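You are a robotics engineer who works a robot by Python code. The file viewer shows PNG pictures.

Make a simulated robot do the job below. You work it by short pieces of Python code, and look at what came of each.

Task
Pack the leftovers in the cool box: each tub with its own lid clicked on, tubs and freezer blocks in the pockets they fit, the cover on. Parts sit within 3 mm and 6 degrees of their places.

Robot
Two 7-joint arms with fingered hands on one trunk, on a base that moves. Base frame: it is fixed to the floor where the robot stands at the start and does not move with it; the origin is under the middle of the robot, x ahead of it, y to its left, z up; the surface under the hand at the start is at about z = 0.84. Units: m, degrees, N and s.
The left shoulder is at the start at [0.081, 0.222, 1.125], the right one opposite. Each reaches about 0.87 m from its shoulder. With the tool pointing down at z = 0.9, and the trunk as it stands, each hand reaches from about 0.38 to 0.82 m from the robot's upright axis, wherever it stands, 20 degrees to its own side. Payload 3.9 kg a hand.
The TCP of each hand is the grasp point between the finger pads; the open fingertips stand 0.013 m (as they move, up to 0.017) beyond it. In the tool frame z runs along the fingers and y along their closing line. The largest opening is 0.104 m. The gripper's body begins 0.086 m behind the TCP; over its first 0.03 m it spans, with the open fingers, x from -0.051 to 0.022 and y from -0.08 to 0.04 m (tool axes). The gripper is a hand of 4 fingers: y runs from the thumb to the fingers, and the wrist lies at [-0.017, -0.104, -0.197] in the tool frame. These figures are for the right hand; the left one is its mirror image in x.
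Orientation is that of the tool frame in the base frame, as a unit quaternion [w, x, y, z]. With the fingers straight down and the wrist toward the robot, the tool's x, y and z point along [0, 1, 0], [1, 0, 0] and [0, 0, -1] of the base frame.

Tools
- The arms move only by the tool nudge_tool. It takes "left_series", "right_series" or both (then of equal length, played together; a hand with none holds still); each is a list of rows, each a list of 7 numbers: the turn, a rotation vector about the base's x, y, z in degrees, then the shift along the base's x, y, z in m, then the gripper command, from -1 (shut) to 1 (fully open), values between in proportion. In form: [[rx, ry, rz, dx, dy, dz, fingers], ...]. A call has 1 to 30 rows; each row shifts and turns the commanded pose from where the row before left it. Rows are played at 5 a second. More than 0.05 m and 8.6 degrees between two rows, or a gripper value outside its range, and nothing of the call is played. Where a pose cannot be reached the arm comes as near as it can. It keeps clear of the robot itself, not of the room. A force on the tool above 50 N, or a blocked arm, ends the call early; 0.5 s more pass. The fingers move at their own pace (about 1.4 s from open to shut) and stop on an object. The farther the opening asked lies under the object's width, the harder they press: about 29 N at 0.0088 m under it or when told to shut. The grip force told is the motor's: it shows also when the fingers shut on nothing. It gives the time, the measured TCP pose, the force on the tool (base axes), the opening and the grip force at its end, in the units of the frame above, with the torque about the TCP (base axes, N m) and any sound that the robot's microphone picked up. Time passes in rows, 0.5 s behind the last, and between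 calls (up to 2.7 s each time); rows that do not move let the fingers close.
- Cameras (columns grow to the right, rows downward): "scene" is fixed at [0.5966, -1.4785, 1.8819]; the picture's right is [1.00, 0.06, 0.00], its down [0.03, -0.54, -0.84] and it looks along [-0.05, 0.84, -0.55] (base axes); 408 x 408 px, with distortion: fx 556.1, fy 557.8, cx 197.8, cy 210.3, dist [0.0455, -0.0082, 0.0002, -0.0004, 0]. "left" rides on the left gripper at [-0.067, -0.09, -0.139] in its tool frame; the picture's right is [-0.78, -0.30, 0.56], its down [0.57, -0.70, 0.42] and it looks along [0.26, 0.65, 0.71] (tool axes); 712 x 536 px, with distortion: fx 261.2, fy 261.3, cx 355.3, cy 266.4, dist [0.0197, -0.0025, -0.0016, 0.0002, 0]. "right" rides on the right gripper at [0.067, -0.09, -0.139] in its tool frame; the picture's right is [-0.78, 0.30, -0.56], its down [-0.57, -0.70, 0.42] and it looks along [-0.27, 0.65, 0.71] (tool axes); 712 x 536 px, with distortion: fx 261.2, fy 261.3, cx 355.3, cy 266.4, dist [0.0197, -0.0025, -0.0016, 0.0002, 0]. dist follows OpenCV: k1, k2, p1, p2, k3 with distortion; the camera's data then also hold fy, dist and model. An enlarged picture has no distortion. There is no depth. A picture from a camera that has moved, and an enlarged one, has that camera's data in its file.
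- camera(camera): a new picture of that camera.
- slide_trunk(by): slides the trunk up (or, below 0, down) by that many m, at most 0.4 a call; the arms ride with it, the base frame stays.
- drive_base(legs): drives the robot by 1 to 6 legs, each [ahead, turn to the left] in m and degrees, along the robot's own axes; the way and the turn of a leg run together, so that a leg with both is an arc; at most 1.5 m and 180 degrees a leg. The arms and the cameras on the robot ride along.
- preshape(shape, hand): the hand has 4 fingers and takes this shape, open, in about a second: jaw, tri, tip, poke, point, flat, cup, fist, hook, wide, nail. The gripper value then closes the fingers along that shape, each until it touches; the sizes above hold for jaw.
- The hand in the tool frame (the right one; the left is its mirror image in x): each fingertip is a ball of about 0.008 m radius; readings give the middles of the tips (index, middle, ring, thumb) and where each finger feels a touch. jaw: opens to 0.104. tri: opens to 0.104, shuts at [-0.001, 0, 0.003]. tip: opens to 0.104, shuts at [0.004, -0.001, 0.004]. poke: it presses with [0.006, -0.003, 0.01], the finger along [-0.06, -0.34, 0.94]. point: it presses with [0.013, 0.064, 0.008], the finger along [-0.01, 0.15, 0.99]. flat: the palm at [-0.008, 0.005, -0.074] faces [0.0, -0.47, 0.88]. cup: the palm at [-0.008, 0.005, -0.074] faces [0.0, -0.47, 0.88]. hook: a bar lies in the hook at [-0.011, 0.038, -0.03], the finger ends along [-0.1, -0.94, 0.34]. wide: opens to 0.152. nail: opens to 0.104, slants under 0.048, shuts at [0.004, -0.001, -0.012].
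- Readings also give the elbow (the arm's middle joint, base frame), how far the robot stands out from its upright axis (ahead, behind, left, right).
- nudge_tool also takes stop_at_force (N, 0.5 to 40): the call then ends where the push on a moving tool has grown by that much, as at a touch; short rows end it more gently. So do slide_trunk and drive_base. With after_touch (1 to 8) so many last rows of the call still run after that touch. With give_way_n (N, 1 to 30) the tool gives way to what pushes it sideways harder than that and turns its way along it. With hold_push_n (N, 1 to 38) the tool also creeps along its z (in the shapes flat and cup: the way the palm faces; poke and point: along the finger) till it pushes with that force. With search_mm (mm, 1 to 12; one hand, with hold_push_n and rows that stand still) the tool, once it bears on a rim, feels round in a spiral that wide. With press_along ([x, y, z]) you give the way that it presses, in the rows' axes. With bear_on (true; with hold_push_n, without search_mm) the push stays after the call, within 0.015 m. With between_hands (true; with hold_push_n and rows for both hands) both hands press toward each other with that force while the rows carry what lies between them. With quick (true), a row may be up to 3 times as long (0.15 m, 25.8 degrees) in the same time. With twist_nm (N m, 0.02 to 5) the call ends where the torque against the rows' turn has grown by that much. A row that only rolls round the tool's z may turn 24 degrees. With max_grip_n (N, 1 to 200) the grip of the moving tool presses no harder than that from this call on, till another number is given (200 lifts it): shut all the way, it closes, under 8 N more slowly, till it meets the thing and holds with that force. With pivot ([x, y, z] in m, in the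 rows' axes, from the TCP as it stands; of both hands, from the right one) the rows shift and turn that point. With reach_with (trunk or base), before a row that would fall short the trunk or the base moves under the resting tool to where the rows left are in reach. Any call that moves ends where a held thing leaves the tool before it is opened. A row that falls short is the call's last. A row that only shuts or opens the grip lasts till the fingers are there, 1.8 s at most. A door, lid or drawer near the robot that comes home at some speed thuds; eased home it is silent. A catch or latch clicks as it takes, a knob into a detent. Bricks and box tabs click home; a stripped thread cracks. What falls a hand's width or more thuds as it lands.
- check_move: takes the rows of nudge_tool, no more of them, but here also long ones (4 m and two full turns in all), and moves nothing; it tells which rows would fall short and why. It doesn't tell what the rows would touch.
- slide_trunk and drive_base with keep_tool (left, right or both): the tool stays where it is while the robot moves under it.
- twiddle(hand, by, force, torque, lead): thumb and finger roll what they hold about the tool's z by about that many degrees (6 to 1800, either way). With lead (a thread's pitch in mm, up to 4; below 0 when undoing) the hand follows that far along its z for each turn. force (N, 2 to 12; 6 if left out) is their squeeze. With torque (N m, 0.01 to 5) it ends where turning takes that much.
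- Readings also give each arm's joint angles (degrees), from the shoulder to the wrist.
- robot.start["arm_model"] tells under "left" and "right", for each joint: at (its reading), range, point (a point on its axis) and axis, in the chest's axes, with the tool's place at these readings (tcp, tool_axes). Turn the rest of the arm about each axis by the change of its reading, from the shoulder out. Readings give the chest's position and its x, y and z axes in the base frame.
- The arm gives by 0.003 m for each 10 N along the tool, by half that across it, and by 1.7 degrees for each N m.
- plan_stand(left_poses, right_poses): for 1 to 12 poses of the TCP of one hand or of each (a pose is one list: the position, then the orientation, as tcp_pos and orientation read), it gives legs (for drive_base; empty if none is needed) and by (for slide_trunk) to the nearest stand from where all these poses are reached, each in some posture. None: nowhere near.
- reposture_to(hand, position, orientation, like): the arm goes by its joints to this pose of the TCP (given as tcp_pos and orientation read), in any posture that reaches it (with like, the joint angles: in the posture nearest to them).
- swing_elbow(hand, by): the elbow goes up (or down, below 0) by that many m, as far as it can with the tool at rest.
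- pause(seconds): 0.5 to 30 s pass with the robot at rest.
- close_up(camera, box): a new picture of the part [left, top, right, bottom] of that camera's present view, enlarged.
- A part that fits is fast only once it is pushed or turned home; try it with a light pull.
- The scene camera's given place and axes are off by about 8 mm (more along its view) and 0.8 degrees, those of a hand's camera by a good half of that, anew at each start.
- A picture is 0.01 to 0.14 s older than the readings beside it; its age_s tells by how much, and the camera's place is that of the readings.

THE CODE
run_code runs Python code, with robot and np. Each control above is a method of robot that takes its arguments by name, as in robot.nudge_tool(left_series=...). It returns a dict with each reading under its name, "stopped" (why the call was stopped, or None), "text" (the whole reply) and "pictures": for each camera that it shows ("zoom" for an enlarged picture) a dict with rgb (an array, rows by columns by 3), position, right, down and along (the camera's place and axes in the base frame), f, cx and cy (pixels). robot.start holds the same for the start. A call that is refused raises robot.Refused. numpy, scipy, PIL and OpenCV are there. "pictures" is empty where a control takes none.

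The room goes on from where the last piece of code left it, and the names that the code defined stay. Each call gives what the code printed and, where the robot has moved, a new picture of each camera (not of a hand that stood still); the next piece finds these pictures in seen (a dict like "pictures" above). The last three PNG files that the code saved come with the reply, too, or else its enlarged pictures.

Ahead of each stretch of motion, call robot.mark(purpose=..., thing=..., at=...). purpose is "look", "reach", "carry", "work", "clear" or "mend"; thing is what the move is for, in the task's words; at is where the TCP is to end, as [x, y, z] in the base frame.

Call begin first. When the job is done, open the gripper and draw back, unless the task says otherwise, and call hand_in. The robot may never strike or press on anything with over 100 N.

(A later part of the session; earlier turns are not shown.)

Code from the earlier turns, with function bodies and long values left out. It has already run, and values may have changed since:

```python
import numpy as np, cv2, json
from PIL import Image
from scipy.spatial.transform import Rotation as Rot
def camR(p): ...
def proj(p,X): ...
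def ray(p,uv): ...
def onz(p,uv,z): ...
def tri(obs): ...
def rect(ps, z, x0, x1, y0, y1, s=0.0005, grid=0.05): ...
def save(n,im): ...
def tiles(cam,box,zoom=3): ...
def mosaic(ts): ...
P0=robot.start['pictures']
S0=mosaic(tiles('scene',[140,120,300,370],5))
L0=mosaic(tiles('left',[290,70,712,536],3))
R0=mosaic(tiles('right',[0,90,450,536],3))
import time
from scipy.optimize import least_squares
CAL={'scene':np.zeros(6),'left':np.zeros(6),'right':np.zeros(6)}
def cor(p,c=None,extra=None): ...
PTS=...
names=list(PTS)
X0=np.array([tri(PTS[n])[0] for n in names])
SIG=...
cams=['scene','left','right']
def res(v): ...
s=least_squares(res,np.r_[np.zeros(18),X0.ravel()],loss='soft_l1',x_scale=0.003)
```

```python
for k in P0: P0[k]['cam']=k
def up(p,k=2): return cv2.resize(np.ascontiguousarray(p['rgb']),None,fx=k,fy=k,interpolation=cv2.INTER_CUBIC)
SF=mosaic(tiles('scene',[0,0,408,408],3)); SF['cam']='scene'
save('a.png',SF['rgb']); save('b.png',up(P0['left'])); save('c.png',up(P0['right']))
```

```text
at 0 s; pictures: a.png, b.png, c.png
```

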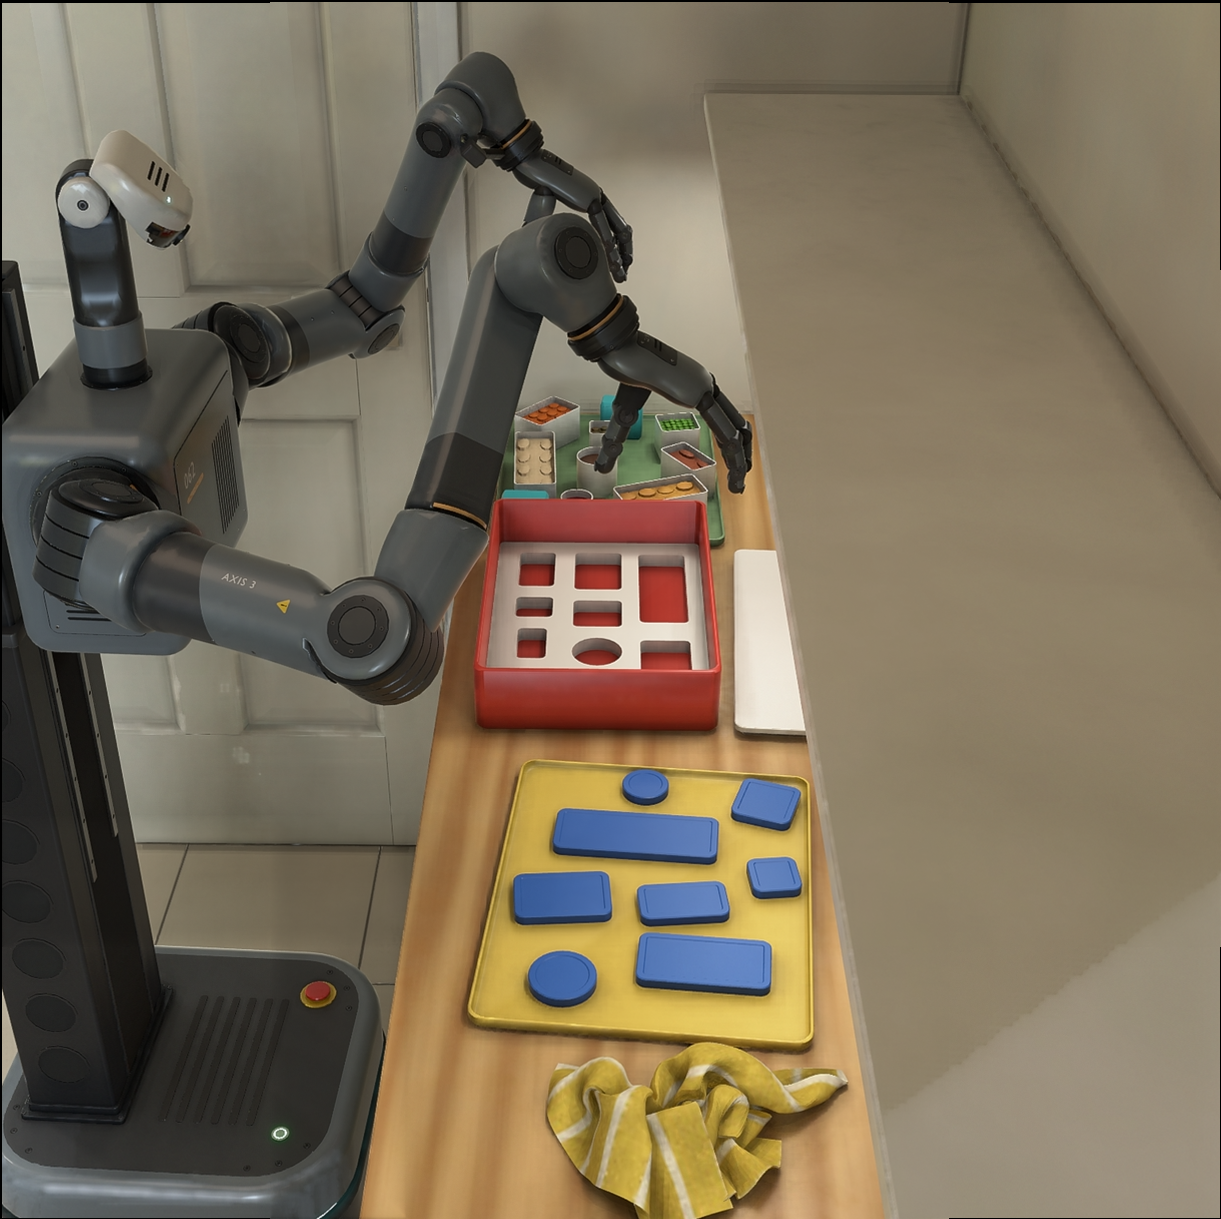

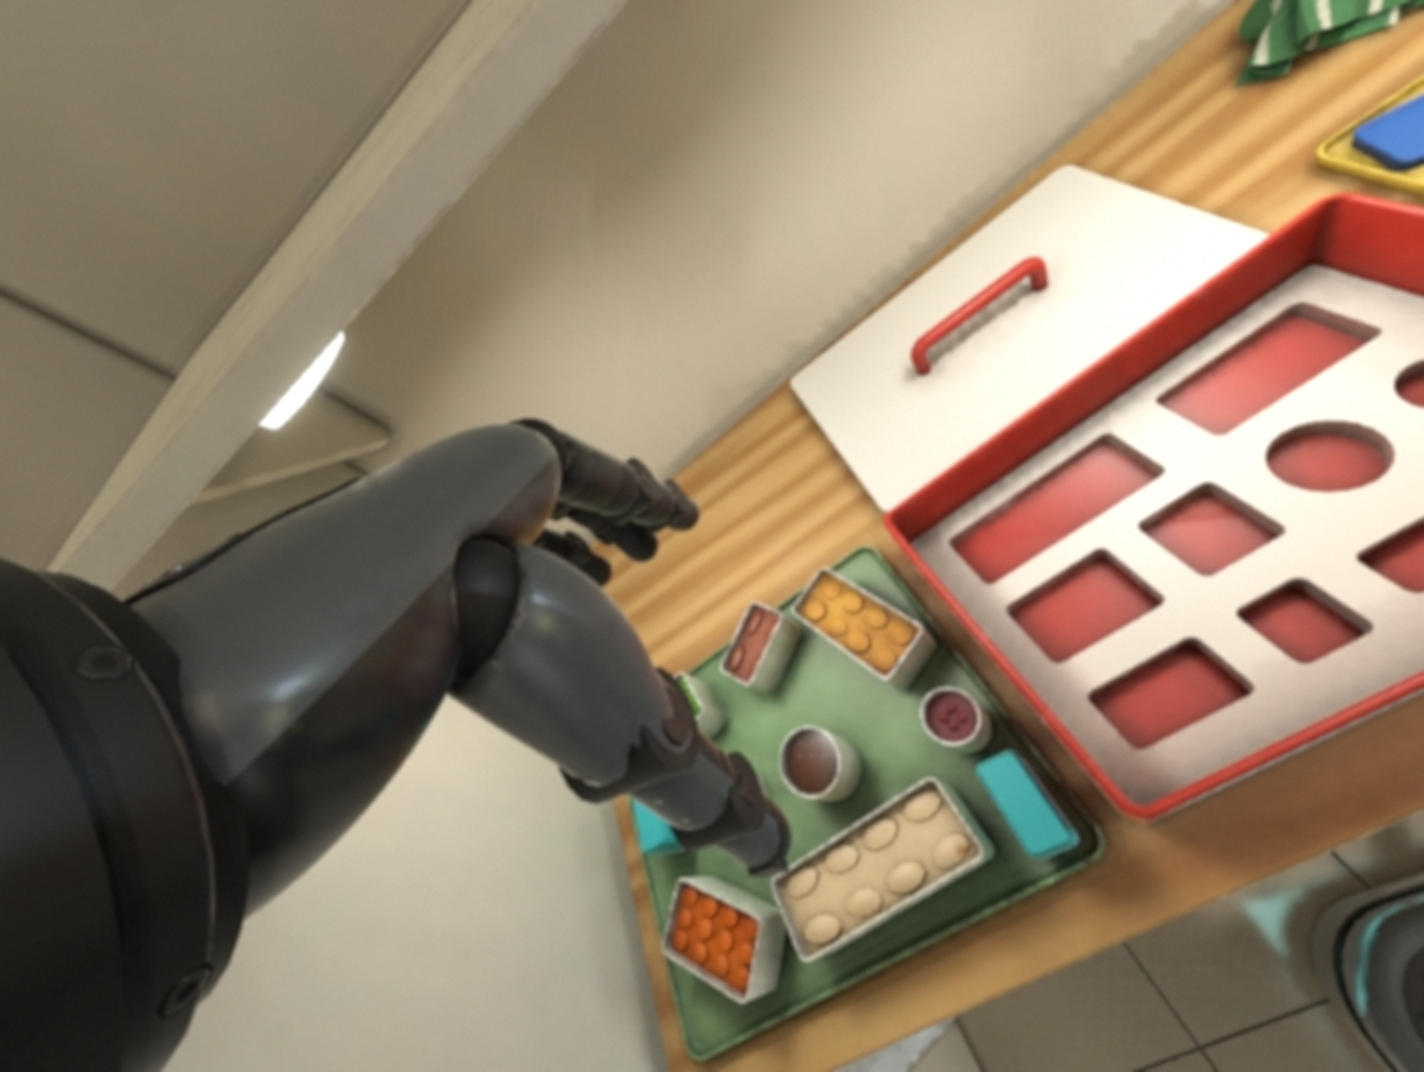

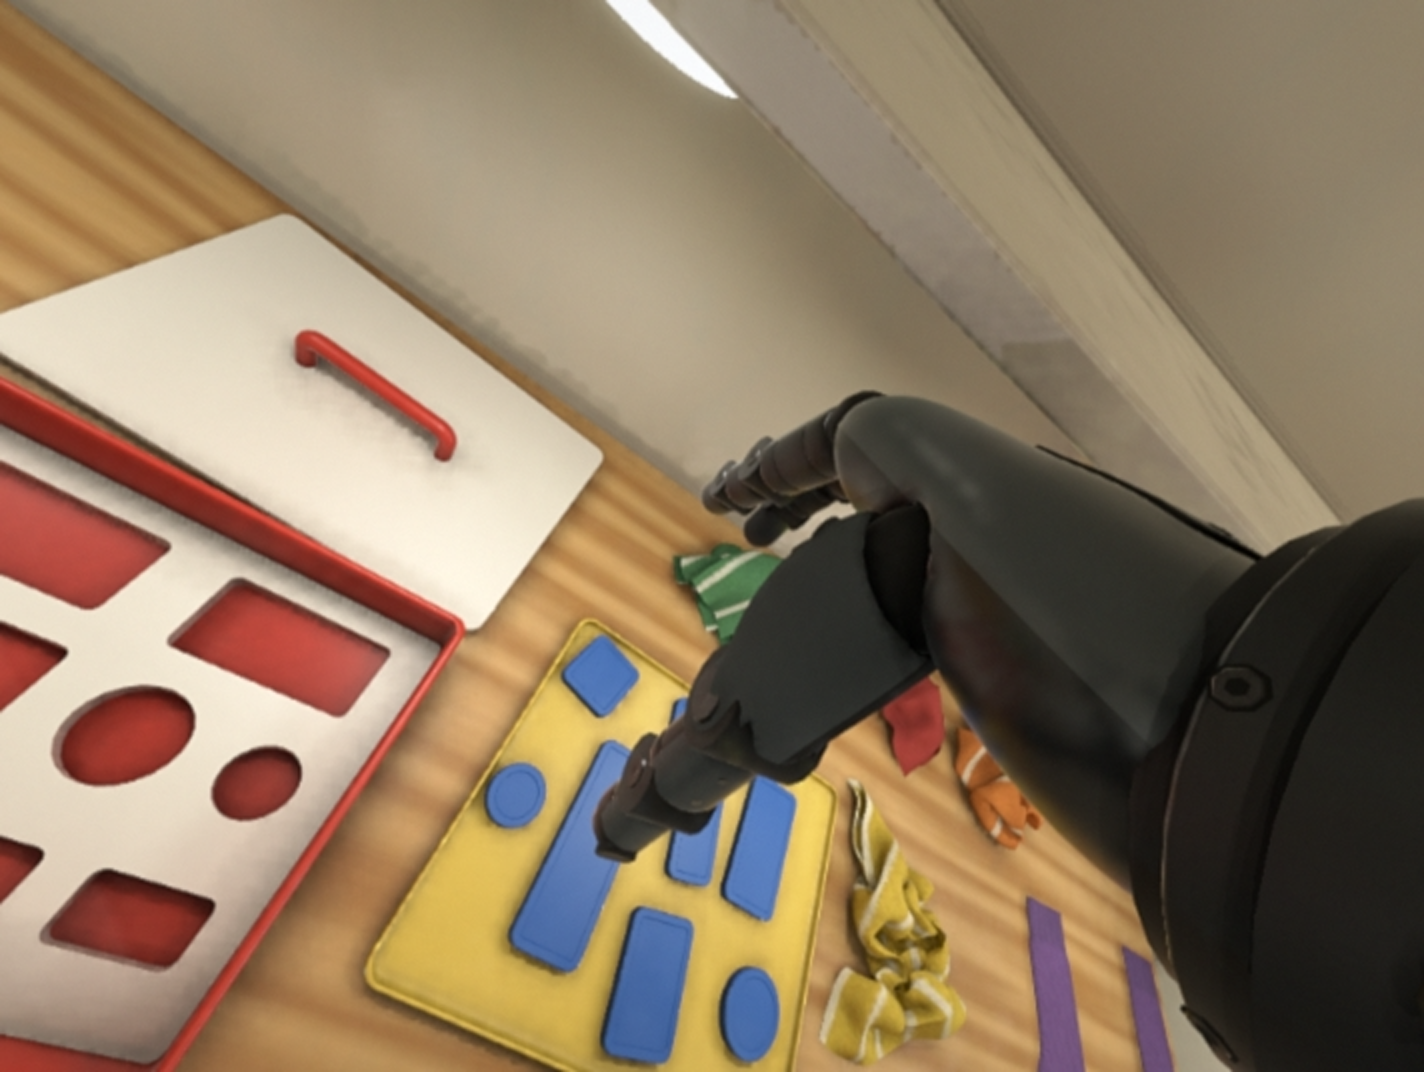

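```python
sf=cor(SF); l=cor(P0['left']); r=cor(P0['right'])
print('door bottom',onz(sf,[(150,845),(410,846)],0))
print('counter end',onz(sf,[(650,412),(750,416)],0.84), onz(l,np.array([(612,800),(672,1060)])/2,0.84))
print('counter front',onz(sf,[(430,780),(365,1210)],0.84), onz(l,np.array([(950,1020),(1420,820)])/2,0.84))
print('base',onz(sf,[(385,1030),(320,955),(170,950),(360,1180)],0.2))
def plane(p,uvs):
    d=ray(p,uvs); n=np.cross(d[0],d[1]); n/=np.linalg.norm(n); return n,n@p['position']
def line(pl):
    A=np.array([p[0] for p in pl]); b=np.array([p[1] for p in pl])
    for y in (-0.3,0.1,0.5):
        print('  ',y,np.linalg.lstsq(A[:,[0,2]],b-A[:,1]*y,rcond=None)[0].round(3))
print('top front'); line([plane(l,np.array([(470,0),(55,565)])/2),plane(r,np.array([(935,0),(1340,520)])/2),plane(sf,[(705,97),(897,1210)])])
print('low front'); line([plane(l,np.array([(560,0),(100,580)])/2),plane(r,np.array([(780,0),(1260,540)])/2)])
print('low back'); line([plane(l,np.array([(625,0),(130,590)])/2),plane(r,np.array([(640,0),(1050,440)])/2)])
for y in (0.68,0.75,0.8,0.85): 
    d=ray(sf,[(705,95),(960,95)]); print(y, sf['position']+d*((y-sf['position'][1])/d[:,1])[:,None])
AM=robot.start['arm_model']
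def fk(h,q,chest=np.array([0,0,1.1232]),head=0):
    m=AM[h]; T=np.eye(4); pts=[]
    for i in range(7):
        a=np.array(m['axis'][i]);a/=np.linalg.norm(a); p=np.array(m['point'][i])
        pts.append(T[:3,:3]@p+T[:3,3])
        Ri=Rot.from_rotvec(a*np.radians(q[i]-m['at'][i])).as_matrix(); Ti=np.eye(4);Ti[:3,:3]=Ri;Ti[:3,3]=p-Ri@p; T=T@Ti
    H=Rot.from_euler('z',head,degrees=True).as_matrix()
    return H@(T[:3,:3]@np.array(m['tcp'])+T[:3,3])+chest, H@T[:3,:3]@np.array(m['tool_axes']).T, np.array(pts)@H.T+chest
RD=np.array([[0,1,0],[1,0,0],[0,0,-1.]]).T
def Ryaw(y): return Rot.from_euler('z',y,degrees=True).as_matrix()@RD
def ik(h,pos,R,q0=None,chest=np.array([0,0,1.1232]),head=0):
    m=AM[h]; lo,hi=np.array(m['range']).T; q0=np.clip(np.array(m['at'] if q0 is None else q0,float),lo+1,hi-1)
    def f(q):
        p,Rq,_=fk(h,q,chest,head); return np.r_[(p-pos)*1000,np.degrees(Rot.from_matrix(Rq@R.T).as_rotvec())*3,(q-q0)*0.003]
    s=least_squares(f,q0,bounds=(lo,hi),max_nfev=80); return s.x,np.linalg.norm(s.fun[:6])
print(fk('left',AM['left']['at'])[:2])
```

```text
door bottom [[-2.79866307e-01  7.05227013e-01 -2.22044605e-16]
 [ 1.67976577e-01  7.30543581e-01 -2.22044605e-16]]
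counter end [[0.56305785 0.71937832 0.84      ]
 [0.70645285 0.71566256 0.84      ]] [[0.57984994 0.72272503 0.84      ]
 [0.36690201 0.70493345 0.84      ]]
counter front [[ 0.36602918 -0.15298162  0.84      ]
 [ 0.38951444 -0.67210457  0.84      ]] [[0.33303973 0.47254996 0.84      ]
 [0.34436923 0.18785503 0.84      ]]
base [[ 0.2369504   0.114091    0.2       ]
 [ 0.12164768  0.25097301  0.2       ]
 [-0.09365611  0.24780787  0.2       ]
 [ 0.2461989  -0.13354077  0.2       ]]
top front
   -0.3 [0.665 1.321]
   0.1 [0.647 1.316]
   0.5 [0.629 1.312]
low front
   -0.3 [0.448 1.329]
   0.1 [0.588 1.305]
   0.5 [0.728 1.282]
low back
   -0.3 [0.514 1.313]
   0.1 [0.615 1.29 ]
   0.5 [0.716 1.266]
0.68 [[0.62315623 0.68       1.30167777]
 [0.94305282 0.68       1.30806438]]
0.75 [[0.62390091 0.75       1.28290691]
 [0.95418027 0.75       1.2895008 ]]
0.8 [[0.62443282 0.8        1.26949915]
 [0.96212845 0.8        1.27624111]]
0.85 [[0.62496472 0.85       1.2560914 ]
 [0.97007663 0.85       1.26298141]]
(array([0.4672, 0.3859, 1.1777]), array([[-1.e-04,  1.e+00,  2.e-04],
       [ 1.e+00,  1.e-04,  1.e-04],
       [ 1.e-04,  2.e-04, -1.e+00]]))
at 0 s; pictures: none, as the robot has not moved
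```

```python
LIDS={'dump':(0.577,-0.234,-2),'crk':(0.640,-0.404,-2),'car':(0.513,-0.325,7),'saus':(0.621,-0.323,8),'peas':(0.701,-0.178,-17),'oli':(0.706,-0.288,9),'grav':(0.520,-0.427,0),'berr':(0.583,-0.159,0)}
TUBS={'dump':(0.421,0.465,5),'crk':(0.588,0.386,-66),'car':(0.425,0.610,-39),'saus':(0.622,0.481,38),'peas':(0.602,0.587,10),'oli':(0.505,0.56,0),'grav':(0.500,0.473,0),'berr':(0.481,0.359,0),'b1':(0.418,0.351,90),'b2':(0.525,0.635,90)}
POCK={'dump':(0.595,0.203),'crk':(0.602,0.033),'car':(0.516,0.237),'saus':(0.443,0.237),'peas':(0.52,0.141),'oli':(0.446,0.151),'grav':(0.522,0.063),'berr':(0.526,-0.008),'b1':(0.449,0.076),'b2':(0.453,-0.005)}
def yawmap(h,xy,z,chest=np.array([0,0,1.1232]),head=0,yaws=range(-135,136,15)):
    out=''
    for y in yaws:
        q,e=ik(h,np.array([xy[0],xy[1],z]),Ryaw(y),chest=chest,head=head); out+='#' if e<1 else '.'
    return out
print('            ',list(range(-135,136,15)))
t=time.time()
for k,v in LIDS.items(): print('R lid %5s'%k,yawmap('right',v,0.855))
for k,v in POCK.items(): print('R poc %5s'%k,yawmap('right',v,0.90),' L',yawmap('left',v,0.90))
for k,v in TUBS.items(): print('L tub %5s'%k,yawmap('left',v,0.89))
print(time.time()-t)
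```

```text
[-135, -120, -105, -90, -75, -60, -45, -30, -15, 0, 15, 30, 45, 60, 75, 90, 105, 120, 135]
R lid  dump #.#################
R lid   crk ################...
R lid   car ..#################
R lid  saus ###################
R lid  peas ..##############...
R lid   oli ..#############....
R lid  grav ###################
R lid  berr #.#################
R poc  dump ......###########..  L ###################
R poc   crk ..#################  L ##################.
R poc   car ......############.  L ###################
R poc  saus ....###############  L ############.###.#.
R poc  peas ..#################  L ###################
R poc   oli ..#################  L ###############.##.
R poc  grav .##################  L ##################.
R poc  berr .##.###############  L ##################.
R poc    b1 ..#################  L ##################.
R poc    b2 ..##.##############  L ##############.##..
L tub  dump ###################
L tub   crk ###################
L tub   car ###################
L tub  saus ....###############
L tub  peas ......#############
L tub   oli ..#################
L tub  grav ###################
L tub  berr ##################.
L tub    b1 #################..
L tub    b2 ......#############
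302.524929523468
at 0 s; pictures: none, as the robot has not moved
```

```python
from scipy.ndimage import map_coordinates, gaussian_filter1d
PAR={}; PRI={}
def setp(n,v,s=None): 
    PAR[n]=float(v); PRI[n]=(float(v),s if s is not None else 1.0)
for c in cams:
    for i in range(6): PAR[f'{c}.{i}']=CAL[c][i]; PRI[f'{c}.{i}']=(0,SIG[c][i])
VIEWS={}
def addview(n,p,cam,sp=0.0006,sr=0.08):
    p['cam']=cam; p['name']=n; p['R0']=camR(p); VIEWS[n]=p
    if cam=='scene': sp,sr=1e-6,1e-5
    for i in range(6): setp(f'v{n}.{i}',0,sp if i<3 else np.radians(sr))
    return p
def rv(v):
    t=np.sqrt(v[0]*v[0]+v[1]*v[1]+v[2]*v[2])
    K=np.array([[0,-v[2],v[1]],[v[2],0,-v[0]],[-v[1],v[0],0]])
    return np.eye(3)+K if t<1e-9 else np.eye(3)+np.sin(t)/t*K+(1-np.cos(t))/t/t*K@K
def campose(p,c,e):
    R=p['R0']; return np.array(p['position'])+c[:3]@R+e[:3], rv(c[3:]).T@R@rv(e[3:]).T
def vnames(p): return [f"{p['cam']}.{i}" for i in range(6)]+[f"v{p['name']}.{i}" for i in range(6)]
def V(n):
    p=VIEWS[n] if isinstance(n,str) else n
    v=np.array([PAR[k] for k in vnames(p)]); C,R=campose(p,v[:6],v[6:]); q=dict(p); q['position']=C; q['right'],q['down'],q['along']=R; return q
OBJ={}
KEYS=['x','y','z','yaw','tx','ty','L','W','r','h','g']
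def addobj(n,typ,x,y,z,yaw,L,W,r=0.005,h=0.01,g=0.005,rnd=False,share={},tilt=1e-6):
    # yaw: heading of the W (short) axis, in degrees; L lies along the local y
    o={'typ':typ,'rnd':rnd,'n':{}}
    vals=dict(x=(x,.02),y=(y,.02),z=(z,.02),yaw=(np.radians(yaw),1e-6 if rnd else .3),tx=(0,tilt),ty=(0,tilt),L=(L,.01),W=(W,.01),r=(r,.002),h=(h,.01),g=(g,.002))
    for k in KEYS:
        nm=share.get(k,f'{n}.{k}')
        if k=='L' and rnd: nm=share.get('W',f'{n}.W')
        o['n'][k]=nm
        if nm not in PAR or nm.startswith(n+'.'): setp(nm,*vals[k])
    OBJ[n]=o; return o
def onames(n): return [OBJ[n]['n'][k] for k in KEYS]
def ovals(n): return np.array([PAR[k] for k in onames(n)])
def oframe(v): return v[:3], rv([v[4],v[5],0])@rv([0,0,v[3]])
def cdef(v,rnd,kind):
    # inset and height of a contour
    ins={'top':0,'bot':0,'groove':v[10],'rim':0.0008}[kind]; dz=-v[9] if kind=='bot' else 0
    a=v[7]/2-ins; b=v[6]/2-ins; r=a if rnd else max(v[8]-ins,0.0005)
    return a,b,r,dz
def contour(v,rnd,kind,step=0.002,corners=True):
    a,b,r,dz=cdef(v,rnd,kind); P=[];N=[]
    if rnd:
        t=np.linspace(0,2*np.pi,max(int(2*np.pi*a/step),8),endpoint=False); N=np.c_[np.cos(t),np.sin(t)]; P=N*a
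    else:
        for sx in (1,-1):
            for t in np.linspace(-(b-r),b-r,max(int(2*(b-r)/step),2)): P.append((sx*a,t));N.append((sx,0))
            for t in np.linspace(-(a-r),a-r,max(int(2*(a-r)/step),2)): P.append((t,sx*b));N.append((0,sx))
            if corners and kind!='groove':
              for sy in (1,-1):
                for t in (0.45,0.785,1.12): 
                    n=(sx*np.cos(t),sy*np.sin(t)); P.append((sx*(a-r)+r*n[0],sy*(b-r)+r*n[1]));N.append(n)
        P=np.array(P);N=np.array(N,float)
    o,R=oframe(v); return np.c_[P,np.full(len(P),dz)]@R.T+o, np.c_[N,np.zeros(len(N))]@R.T
def sdist(v,rnd,kind,C,D):
    a,b,r,dz=cdef(v,rnd,kind); o,R=oframe(v); c=(C-o)@R; d=D@R
    P=c[:2]+d[:,:2]*((dz-c[2])/d[:,2])[:,None]
    if rnd: return np.hypot(P[:,0],P[:,1])-a
    q=np.abs(P)-[a-r,b-r]; return np.hypot(np.maximum(q[:,0],0),np.maximum(q[:,1],0))+np.minimum(q.max(1),0)-r
GROUPS={}
def samp(p,X):
    uv=proj(p,X); h,w=p['rgb'].shape[:2]
    sh=uv.shape[:-1]; u=uv.reshape(sh[0],-1,2).astype(np.float32)
    im=cv2.remap(p['rgb'],u[...,0],u[...,1],cv2.INTER_LINEAR).reshape(*sh,3).astype(float)
    ok=(uv[...,0]>3)&(uv[...,0]<w-4)&(uv[...,1]>3)&(uv[...,1]<h-4)&(im.sum(-1)>0)
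    return im,ok
def occluded(C,X,others):
    m=np.zeros(len(X),bool)
    for n in others:
        v=ovals(n); D=X-C
        for f in (0,0.25,0.5,0.75,1):
            v2=v.copy(); v2[2]=v[2]-f*v[9]
            m|=(sdist(v2,OBJ[n]['rnd'],'top',C,D)<0.002)&(X[:,2]<v2[2]-0.001)
    return m
def measure(vn,n,rng=0.0015,occ=(),mask=None):
    p=V(vn); o=OBJ[n]; v=ovals(n); C=p['position']; typ=o['typ']; tot=0
    kinds={'pocket':['top'],'tub':['rim'],'lid':['top','bot','groove'],'block':['top','bot'],'cover':['top']}[typ]
    for kind in kinds:
        X,N=contour(v,o['rnd'],kind); T=np.cross(N,oframe(v)[1][:,2])
        st=0.0001; pad=0.0018; s=np.arange(-rng-pad,rng+pad+1e-9,st)
        G=X[:,None,None]+N[:,None,None]*s[None,:,None,None]+T[:,None,None]*np.linspace(-.0008,.0008,5)[None,None,:,None]
        im,ok=samp(p,G); im=im.mean(2); ok=ok.all((1,2))&(((X-C)@p['along'])>0.02)
        tv=proj(p,X+T*1e-3)-proj(p,X); nv=proj(p,X+N*1e-3)-proj(p,X)
        ppm=np.abs(tv[:,0]*nv[:,1]-tv[:,1]*nv[:,0])/np.linalg.norm(tv,axis=1)/p['f']  # rad per mm
        facing=((C-X)*N).sum(1)/np.linalg.norm(C-X,axis=1)
        inr=np.abs(s)<=rng; k=np.arange(len(X))
        def peak(a):
            a2=np.where(inr,a,-1e9); i=a2.argmax(1); good=(np.abs(s[i])<rng-1.5*st); return i,a[k,i],good
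        at=lambda i,d: im[k,np.clip(i+int(round(d/st)),0,len(s)-1)]
        if typ in('pocket','cover'):
            ch=im[...,1]*(1 if typ=='pocket' else -1); i,a,good=peak(gaussian_filter1d(ch,2.5,axis=1,order=1))
            out=at(i,.0015 if typ=='pocket' else -.0015); good&=(a>1.0)&(out.min(1)>90)&(out[:,0]-out[:,2]<70)
            if typ=='pocket': ins=at(i,-.0015); good&=(ins[:,0]>ins[:,2]+5)
        elif kind=='rim':
            ch=im.min(2); g=gaussian_filter1d(ch,2,axis=1,order=1); w=8
            sc=np.minimum(np.roll(g,w,1),-np.roll(g,-w,1)).clip(0)**.5*np.maximum(np.roll(g,w,1),-np.roll(g,-w,1)).clip(0)**.5
            i,a,good=peak(gaussian_filter1d(sc,1.5,axis=1)); good&=(a>1.2)&(at(i,0).min(1)>125)
        elif kind=='groove':
            ch=im.mean(2); i,a,good=peak(gaussian_filter1d(ch,3,axis=1,order=2))
            good&=(a>0.04)
            for d in (-.0015,.0015): c=at(i,d); good&=(c[:,2]-c[:,0]>35)
        else:
            ch=(im[...,2]-im[...,0]); i,a,good=peak(-gaussian_filter1d(ch,2.5,axis=1,order=1))
            ins=at(i,-.0015); out=at(i,.0015)
            good&=(a>1.5)&(ins[:,2]-ins[:,0]>20)&(out[:,2]-out[:,0]<10)&((out.max(1)>105)|(out.max(1)-out.min(1)>35))
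            good&=(facing<-0.02) if kind=='top' else (facing>0.05)
        good&=ok&~occluded(C,X,[m for m in occ if m!=n])
        Xm=X+N*s[i][:,None]
        if mask is not None: good&=mask(Xm,proj(p,Xm))
        key=(vn,n,kind)
        if good.sum()<4: GROUPS.pop(key,None); continue
        uv=proj(p,Xm[good]); d=np.c_[(uv-[p['cx'],p['cy']])/p['f'],np.ones(len(uv))]
        sa={'scene':0.00022,'left':0.0009,'right':0.0007}[p['cam']]
        GROUPS[key]=dict(uv=uv,d=d,sig=np.hypot(sa/ppm[good],0.2)*1e-3); tot+=good.sum()
    return tot
def gres(key,x):
    vn,n,kind=key; g=GROUPS[key]; C,R=campose(VIEWS[vn],x[:6],x[6:12])
    return sdist(x[12:],OBJ[n]['rnd'],kind,C,g['d']@R)/g['sig']
EXTRA=[]  # (names, function) further residuals
def solve(keys=None,free=None,iters=4,corr=4.0,extra=True):
    keys=list(GROUPS) if keys is None else [k for k in keys if k in GROUPS]
    blocks=[(vnames(VIEWS[k[0]])+onames(k[1]),(lambda x,k=k:gres(k,x)),True) for k in keys]
    if extra: blocks+=[(nm,f,False) for nm,f in EXTRA]
    al=sorted({n for b in blocks for n in b[0] if PRI[n][1]>2e-6 and (free is None or free(n))}); ix={n:i for i,n in enumerate(al)}
    for it in range(iters):
        H=np.diag([1/PRI[n][1]**2 for n in al]); b=np.array([(PAR[n]-PRI[n][0])/PRI[n][1]**2 for n in al])
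        for nm,f,rob in blocks:
            fr=[n for n in dict.fromkeys(nm) if n in ix]
            if not fr: continue
            x=np.array([PAR[n] for n in nm]); r=f(x); na=np.array(nm)
            J=np.stack([(f(x+1e-6*(na==n))-r)/1e-6 for n in fr],1)
            w=1/(1+(r/1.5)**2)/corr if rob else np.ones(len(r))
            i=[ix[n] for n in fr]; H[np.ix_(i,i)]+=J.T@(J*w[:,None]); b[i]+=J.T@(w*r)
        d=np.linalg.solve(H,-b)
        for n,dd in zip(al,d): PAR[n]+=dd
    global SD
    SD=dict(zip(al,np.sqrt(np.diag(np.linalg.inv(H)))))
    for c in cams: CAL[c]=np.array([PAR[f'{c}.{i}'] for i in range(6)])
def rep(ns):
    for n in ns:
        v=ovals(n); ks=[k for k in GROUPS if k[1]==n]
        rr={}
        for k in ks: rr.setdefault(k[0],[]).extend(gres(k,np.array([PAR[m] for m in vnames(VIEWS[k[0]])+onames(n)]))*GROUPS[k]['sig']*1000)
        print('%-8s x%.4f y%.4f z%.4f yaw%7.2f L%.1f W%.1f r%.1f h%.1f g%.1f'%(n,*v[:3],np.degrees(v[3]),*(v[6:]*1000)), ('tilt %.1f %.1f'%tuple(np.degrees(v[4:6])) if abs(v[4])+abs(v[5])>1e-4 else ''),' '.join('%s:%d/%.2f'%(a,len(b),np.median(np.abs(b))) for a,b in list(rr.items())[-5:]))
def repcam():
    for c in cams: print(c,np.round(CAL[c][:3]*1000,1),np.round(np.degrees(CAL[c][3:]),2),'sd',np.round([SD.get(f'{c}.{i}',0)*(1000 if i<3 else 57.3) for i in range(6)],2))
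def overlay(vn,ns=None,crop=None,k=1):
    p=V(vn); im=p['rgb'].copy()
    if k!=1: im=cv2.resize(im,None,fx=k,fy=k,interpolation=cv2.INTER_CUBIC)
    f=lambda u:(int(round(((u[0]+.5)*k-.5)*8)),int(round(((u[1]+.5)*k-.5)*8)))
    allu=[]
    for n in (ns or {g[1] for g in GROUPS if g[0]==vn}):
        for kind in {'pocket':['top'],'tub':['rim'],'lid':['top','groove'],'block':['top'],'cover':['top']}[OBJ[n]['typ']]:
            U=proj(p,contour(ovals(n),OBJ[n]['rnd'],kind,0.003)[0]); allu.append(U)
            for u in U:
                if np.abs(u).max()<1e4: cv2.circle(im,f(u),7,(255,0,255),-1,cv2.LINE_AA,3)
        for g in GROUPS:
            if g[:2]==(vn,n):
                for u in GROUPS[g]['uv']: cv2.circle(im,f(u),7,(0,255,0),-1,cv2.LINE_AA,3)
    if crop:
        U=np.vstack(allu)*k; a=np.maximum(U.min(0)-crop,0).astype(int); b=(U.max(0)+crop).astype(int); im=im[a[1]:b[1],a[0]:b[0]]
    return im
addview('S0',S0,'scene');addview('L0',L0,'left');addview('R0',R0,'right')
PS={'dump':(.595,.2035,.153,.055),'crk':(.6005,.0335,.113,.055),'car':(.516,.237,.084,.055),'saus':(.443,.237,.078,.042),'peas':(.52,.1415,.055,.055),'oli':(.446,.152,.042,.042),'grav':(.5217,.0636,.055,.055),'berr':(.526,-.007,.042,.042),'b1':(.449,.076,.06,.031),'b2':(.4535,-.005,.06,.031)}
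setp('box.yaw',np.radians(2.4),.1);setp('box.z',.8595,.01);setp('box.r',.005,.002)
for n,(x,y,L,W) in PS.items():
    rnd=n in('grav','berr'); addobj('P'+n,'pocket',x,y,.8595,0,L,W,rnd=rnd,share={'z':'box.z','r':'box.r',**({} if rnd else {'yaw':'box.yaw'})})
LS={'dump':(.577,-.2345,-2,.155,.057),'crk':(.640,-.4045,-2,.116,.057),'car':(.513,-.325,7,.086,.057),'saus':(.621,-.3235,8,.08,.045),'peas':(.701,-.178,-17,.057,.057),'oli':(.706,-.288,9,.045,.045),'grav':(.520,-.427,0,.057,.057),'berr':(.583,-.159,0,.045,.045)}
setp('lid.z',.851,.01);setp('lid.h',.0095,.003);setp('lid.g',.006,.002);setp('lid.r',.007,.002)
for n,(x,y,a,L,W) in LS.items():
    rnd=n in('grav','berr'); addobj('D'+n,'lid',x,y,.851,0 if rnd else a+90,L,W,rnd=rnd,share={'z':'lid.z','h':'lid.h','g':'lid.g','r':'lid.r'})
TS={'dump':(.4215,.467,.878,5,.151,.053),'crk':(.585,.384,.8925,-66,.111,.053),'car':(.4245,.609,.886,-39,.082,.053),'saus':(.620,.4805,.8925,38,.075,.04),'peas':(.604,.585,.8925,10,.053,.053),'grav':(.500,.473,.8925,0,.053,.053),'berr':(.481,.359,.8925,0,.04,.04)}
setp('tub.r',.004,.002)
for n,(x,y,z,a,L,W) in TS.items():
    addobj('T'+n,'tub',x,y,z,a,L,W,h=z-.842,rnd=n in('grav','berr'),share={'r':'tub.r'})
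PN=['P'+n for n in PS];DN=['D'+n for n in LS];TN=['T'+n for n in TS]
addobj('rim','cover',.516,.127,.917,2.4,.365,.255,h=0.075)
def inbox(vn):
    C=V(vn)['position']
    return lambda X,uv: sdist(ovals('rim'),False,'top',C,X-C)<-0.009
def outbox(vn):
    C=V(vn)['position']
    return lambda X,uv: sdist(ovals('rim'),False,'top',C,X-C)>0.004
t=time.time()
for rng in (.003,.002,.0012):
    for vn in ('S0','L0','R0'):
        for n in PN: measure(vn,n,rng,mask=inbox(vn))
        if vn!='L0':
            for n in DN: measure(vn,n,rng)
        if vn!='R0':
            for n in TN: measure(vn,n,rng*1.5,occ=TN,mask=outbox(vn))
    solve()
print(time.time()-t); repcam(); rep(PN+DN+TN)
save('a.png',overlay('S0'));save('b.png',overlay('L0'));save('c.png',overlay('R0'))
```

```text
9.873057842254639
scene [2.8 0.3 4.3] [ 0.24  0.48 -0.03] sd [5.05 2.9  8.37 0.04 0.15 0.1 ]
left [ 0.4 -0.5 -0.3] [ 0.06  0.3  -0.13] sd [2.43 2.41 2.28 0.15 0.12 0.15]
right [-1.8 -1.3  0. ] [-0.42  0.2  -0.43] sd [2.3  2.17 2.16 0.14 0.12 0.15]
Pdump    x0.5911 y0.2024 z0.8588 yaw   2.66 L152.2 W55.6 r6.1 h10.0 g5.0  S0:175/0.11 L0:192/0.10 R0:90/0.01
Pcrk     x0.5989 y0.0331 z0.8588 yaw   2.66 L112.5 W55.6 r6.1 h10.0 g5.0  S0:67/0.10 L0:154/0.03 R0:154/0.00
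Pcar     x0.5136 y0.2359 z0.8588 yaw   2.66 L84.4 W55.5 r6.1 h10.0 g5.0  S0:105/0.11 L0:126/0.00
Psaus    x0.4407 y0.2355 z0.8588 yaw   2.66 L77.4 W42.6 r6.1 h10.0 g5.0  S0:84/0.19 L0:106/0.01
Ppeas    x0.5180 y0.1412 z0.8588 yaw   2.66 L55.5 W55.5 r6.1 h10.0 g5.0  S0:96/0.11 L0:96/0.02 R0:30/0.03
Poli     x0.4446 y0.1508 z0.8588 yaw   2.66 L42.6 W42.6 r6.1 h10.0 g5.0  S0:68/0.12 L0:72/0.02
Pgrav    x0.5216 y0.0625 z0.8588 yaw   0.00 L55.3 W55.3 r6.1 h10.0 g5.0  S0:70/0.10 L0:86/0.09 R0:86/0.00
Pberr    x0.5250 y-0.0093 z0.8588 yaw   0.00 L42.4 W42.4 r6.1 h10.0 g5.0  L0:22/0.01 R0:66/0.01
Pb1      x0.4483 y0.0751 z0.8588 yaw   2.66 L60.7 W32.3 r6.1 h10.0 g5.0  S0:80/0.11 L0:32/0.02 R0:17/0.01
Pb2      x0.4519 y-0.0067 z0.8588 yaw   2.66 L60.6 W32.7 r6.1 h10.0 g5.0  R0:80/0.00
Ddump    x0.5756 y-0.2368 z0.8526 yaw  87.78 L155.5 W58.6 r9.2 h9.7 g6.4  S0:275/0.10 R0:174/0.01
Dcrk     x0.6405 y-0.4051 z0.8526 yaw  87.50 L115.6 W58.5 r9.2 h9.7 g6.4  S0:218/0.12 R0:202/0.11
Dcar     x0.5115 y-0.3281 z0.8526 yaw  96.61 L87.8 W58.5 r9.2 h9.7 g6.4  S0:146/0.10 R0:199/0.10
Dsaus    x0.6214 y-0.3290 z0.8526 yaw  97.95 L80.5 W45.9 r9.2 h9.7 g6.4  S0:111/0.10 R0:87/0.10
Dpeas    x0.7008 y-0.1808 z0.8526 yaw  73.98 L58.6 W58.5 r9.2 h9.7 g6.4  S0:131/0.07 R0:146/0.07
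Doli     x0.7050 y-0.2887 z0.8526 yaw  98.63 L45.6 W45.6 r9.2 h9.7 g6.4  S0:87/0.07 R0:8/0.09
Dgrav    x0.5190 y-0.4307 z0.8526 yaw   0.00 L58.4 W58.4 r9.2 h9.7 g6.4  S0:129/0.10 R0:109/0.09
Dberr    x0.5822 y-0.1615 z0.8526 yaw   0.00 L45.5 W45.5 r9.2 h9.7 g6.4  S0:96/0.08 R0:100/0.07
Tdump    x0.4192 y0.4613 z0.8928 yaw   5.16 L149.9 W53.2 r6.3 h36.0 g5.0  S0:176/0.10 L0:185/0.01
Tcrk     x0.5835 y0.3827 z0.8926 yaw -65.75 L110.2 W53.3 r6.3 h50.5 g5.0  S0:107/0.10 L0:148/0.00
Tcar     x0.4245 y0.6061 z0.8863 yaw -38.41 L83.3 W53.9 r6.3 h44.0 g5.0  L0:122/0.01
Tsaus    x0.6179 y0.4775 z0.8925 yaw  36.45 L75.2 W40.3 r6.3 h50.5 g5.0  S0:100/0.01 L0:100/0.00
Tpeas    x0.6022 y0.5788 z0.8924 yaw  12.83 L53.5 W53.3 r6.3 h50.5 g5.0  S0:89/0.11 L0:31/0.01
Tgrav    x0.4994 y0.4705 z0.8926 yaw   0.00 L53.0 W53.0 r6.3 h50.5 g5.0  S0:40/0.08 L0:80/0.01
Tberr    x0.4802 y0.3572 z0.8926 yaw   0.00 L40.1 W40.1 r6.3 h50.5 g5.0  S0:30/0.10 L0:60/0.00
at 0 s; pictures: a.png, b.png, c.png
```

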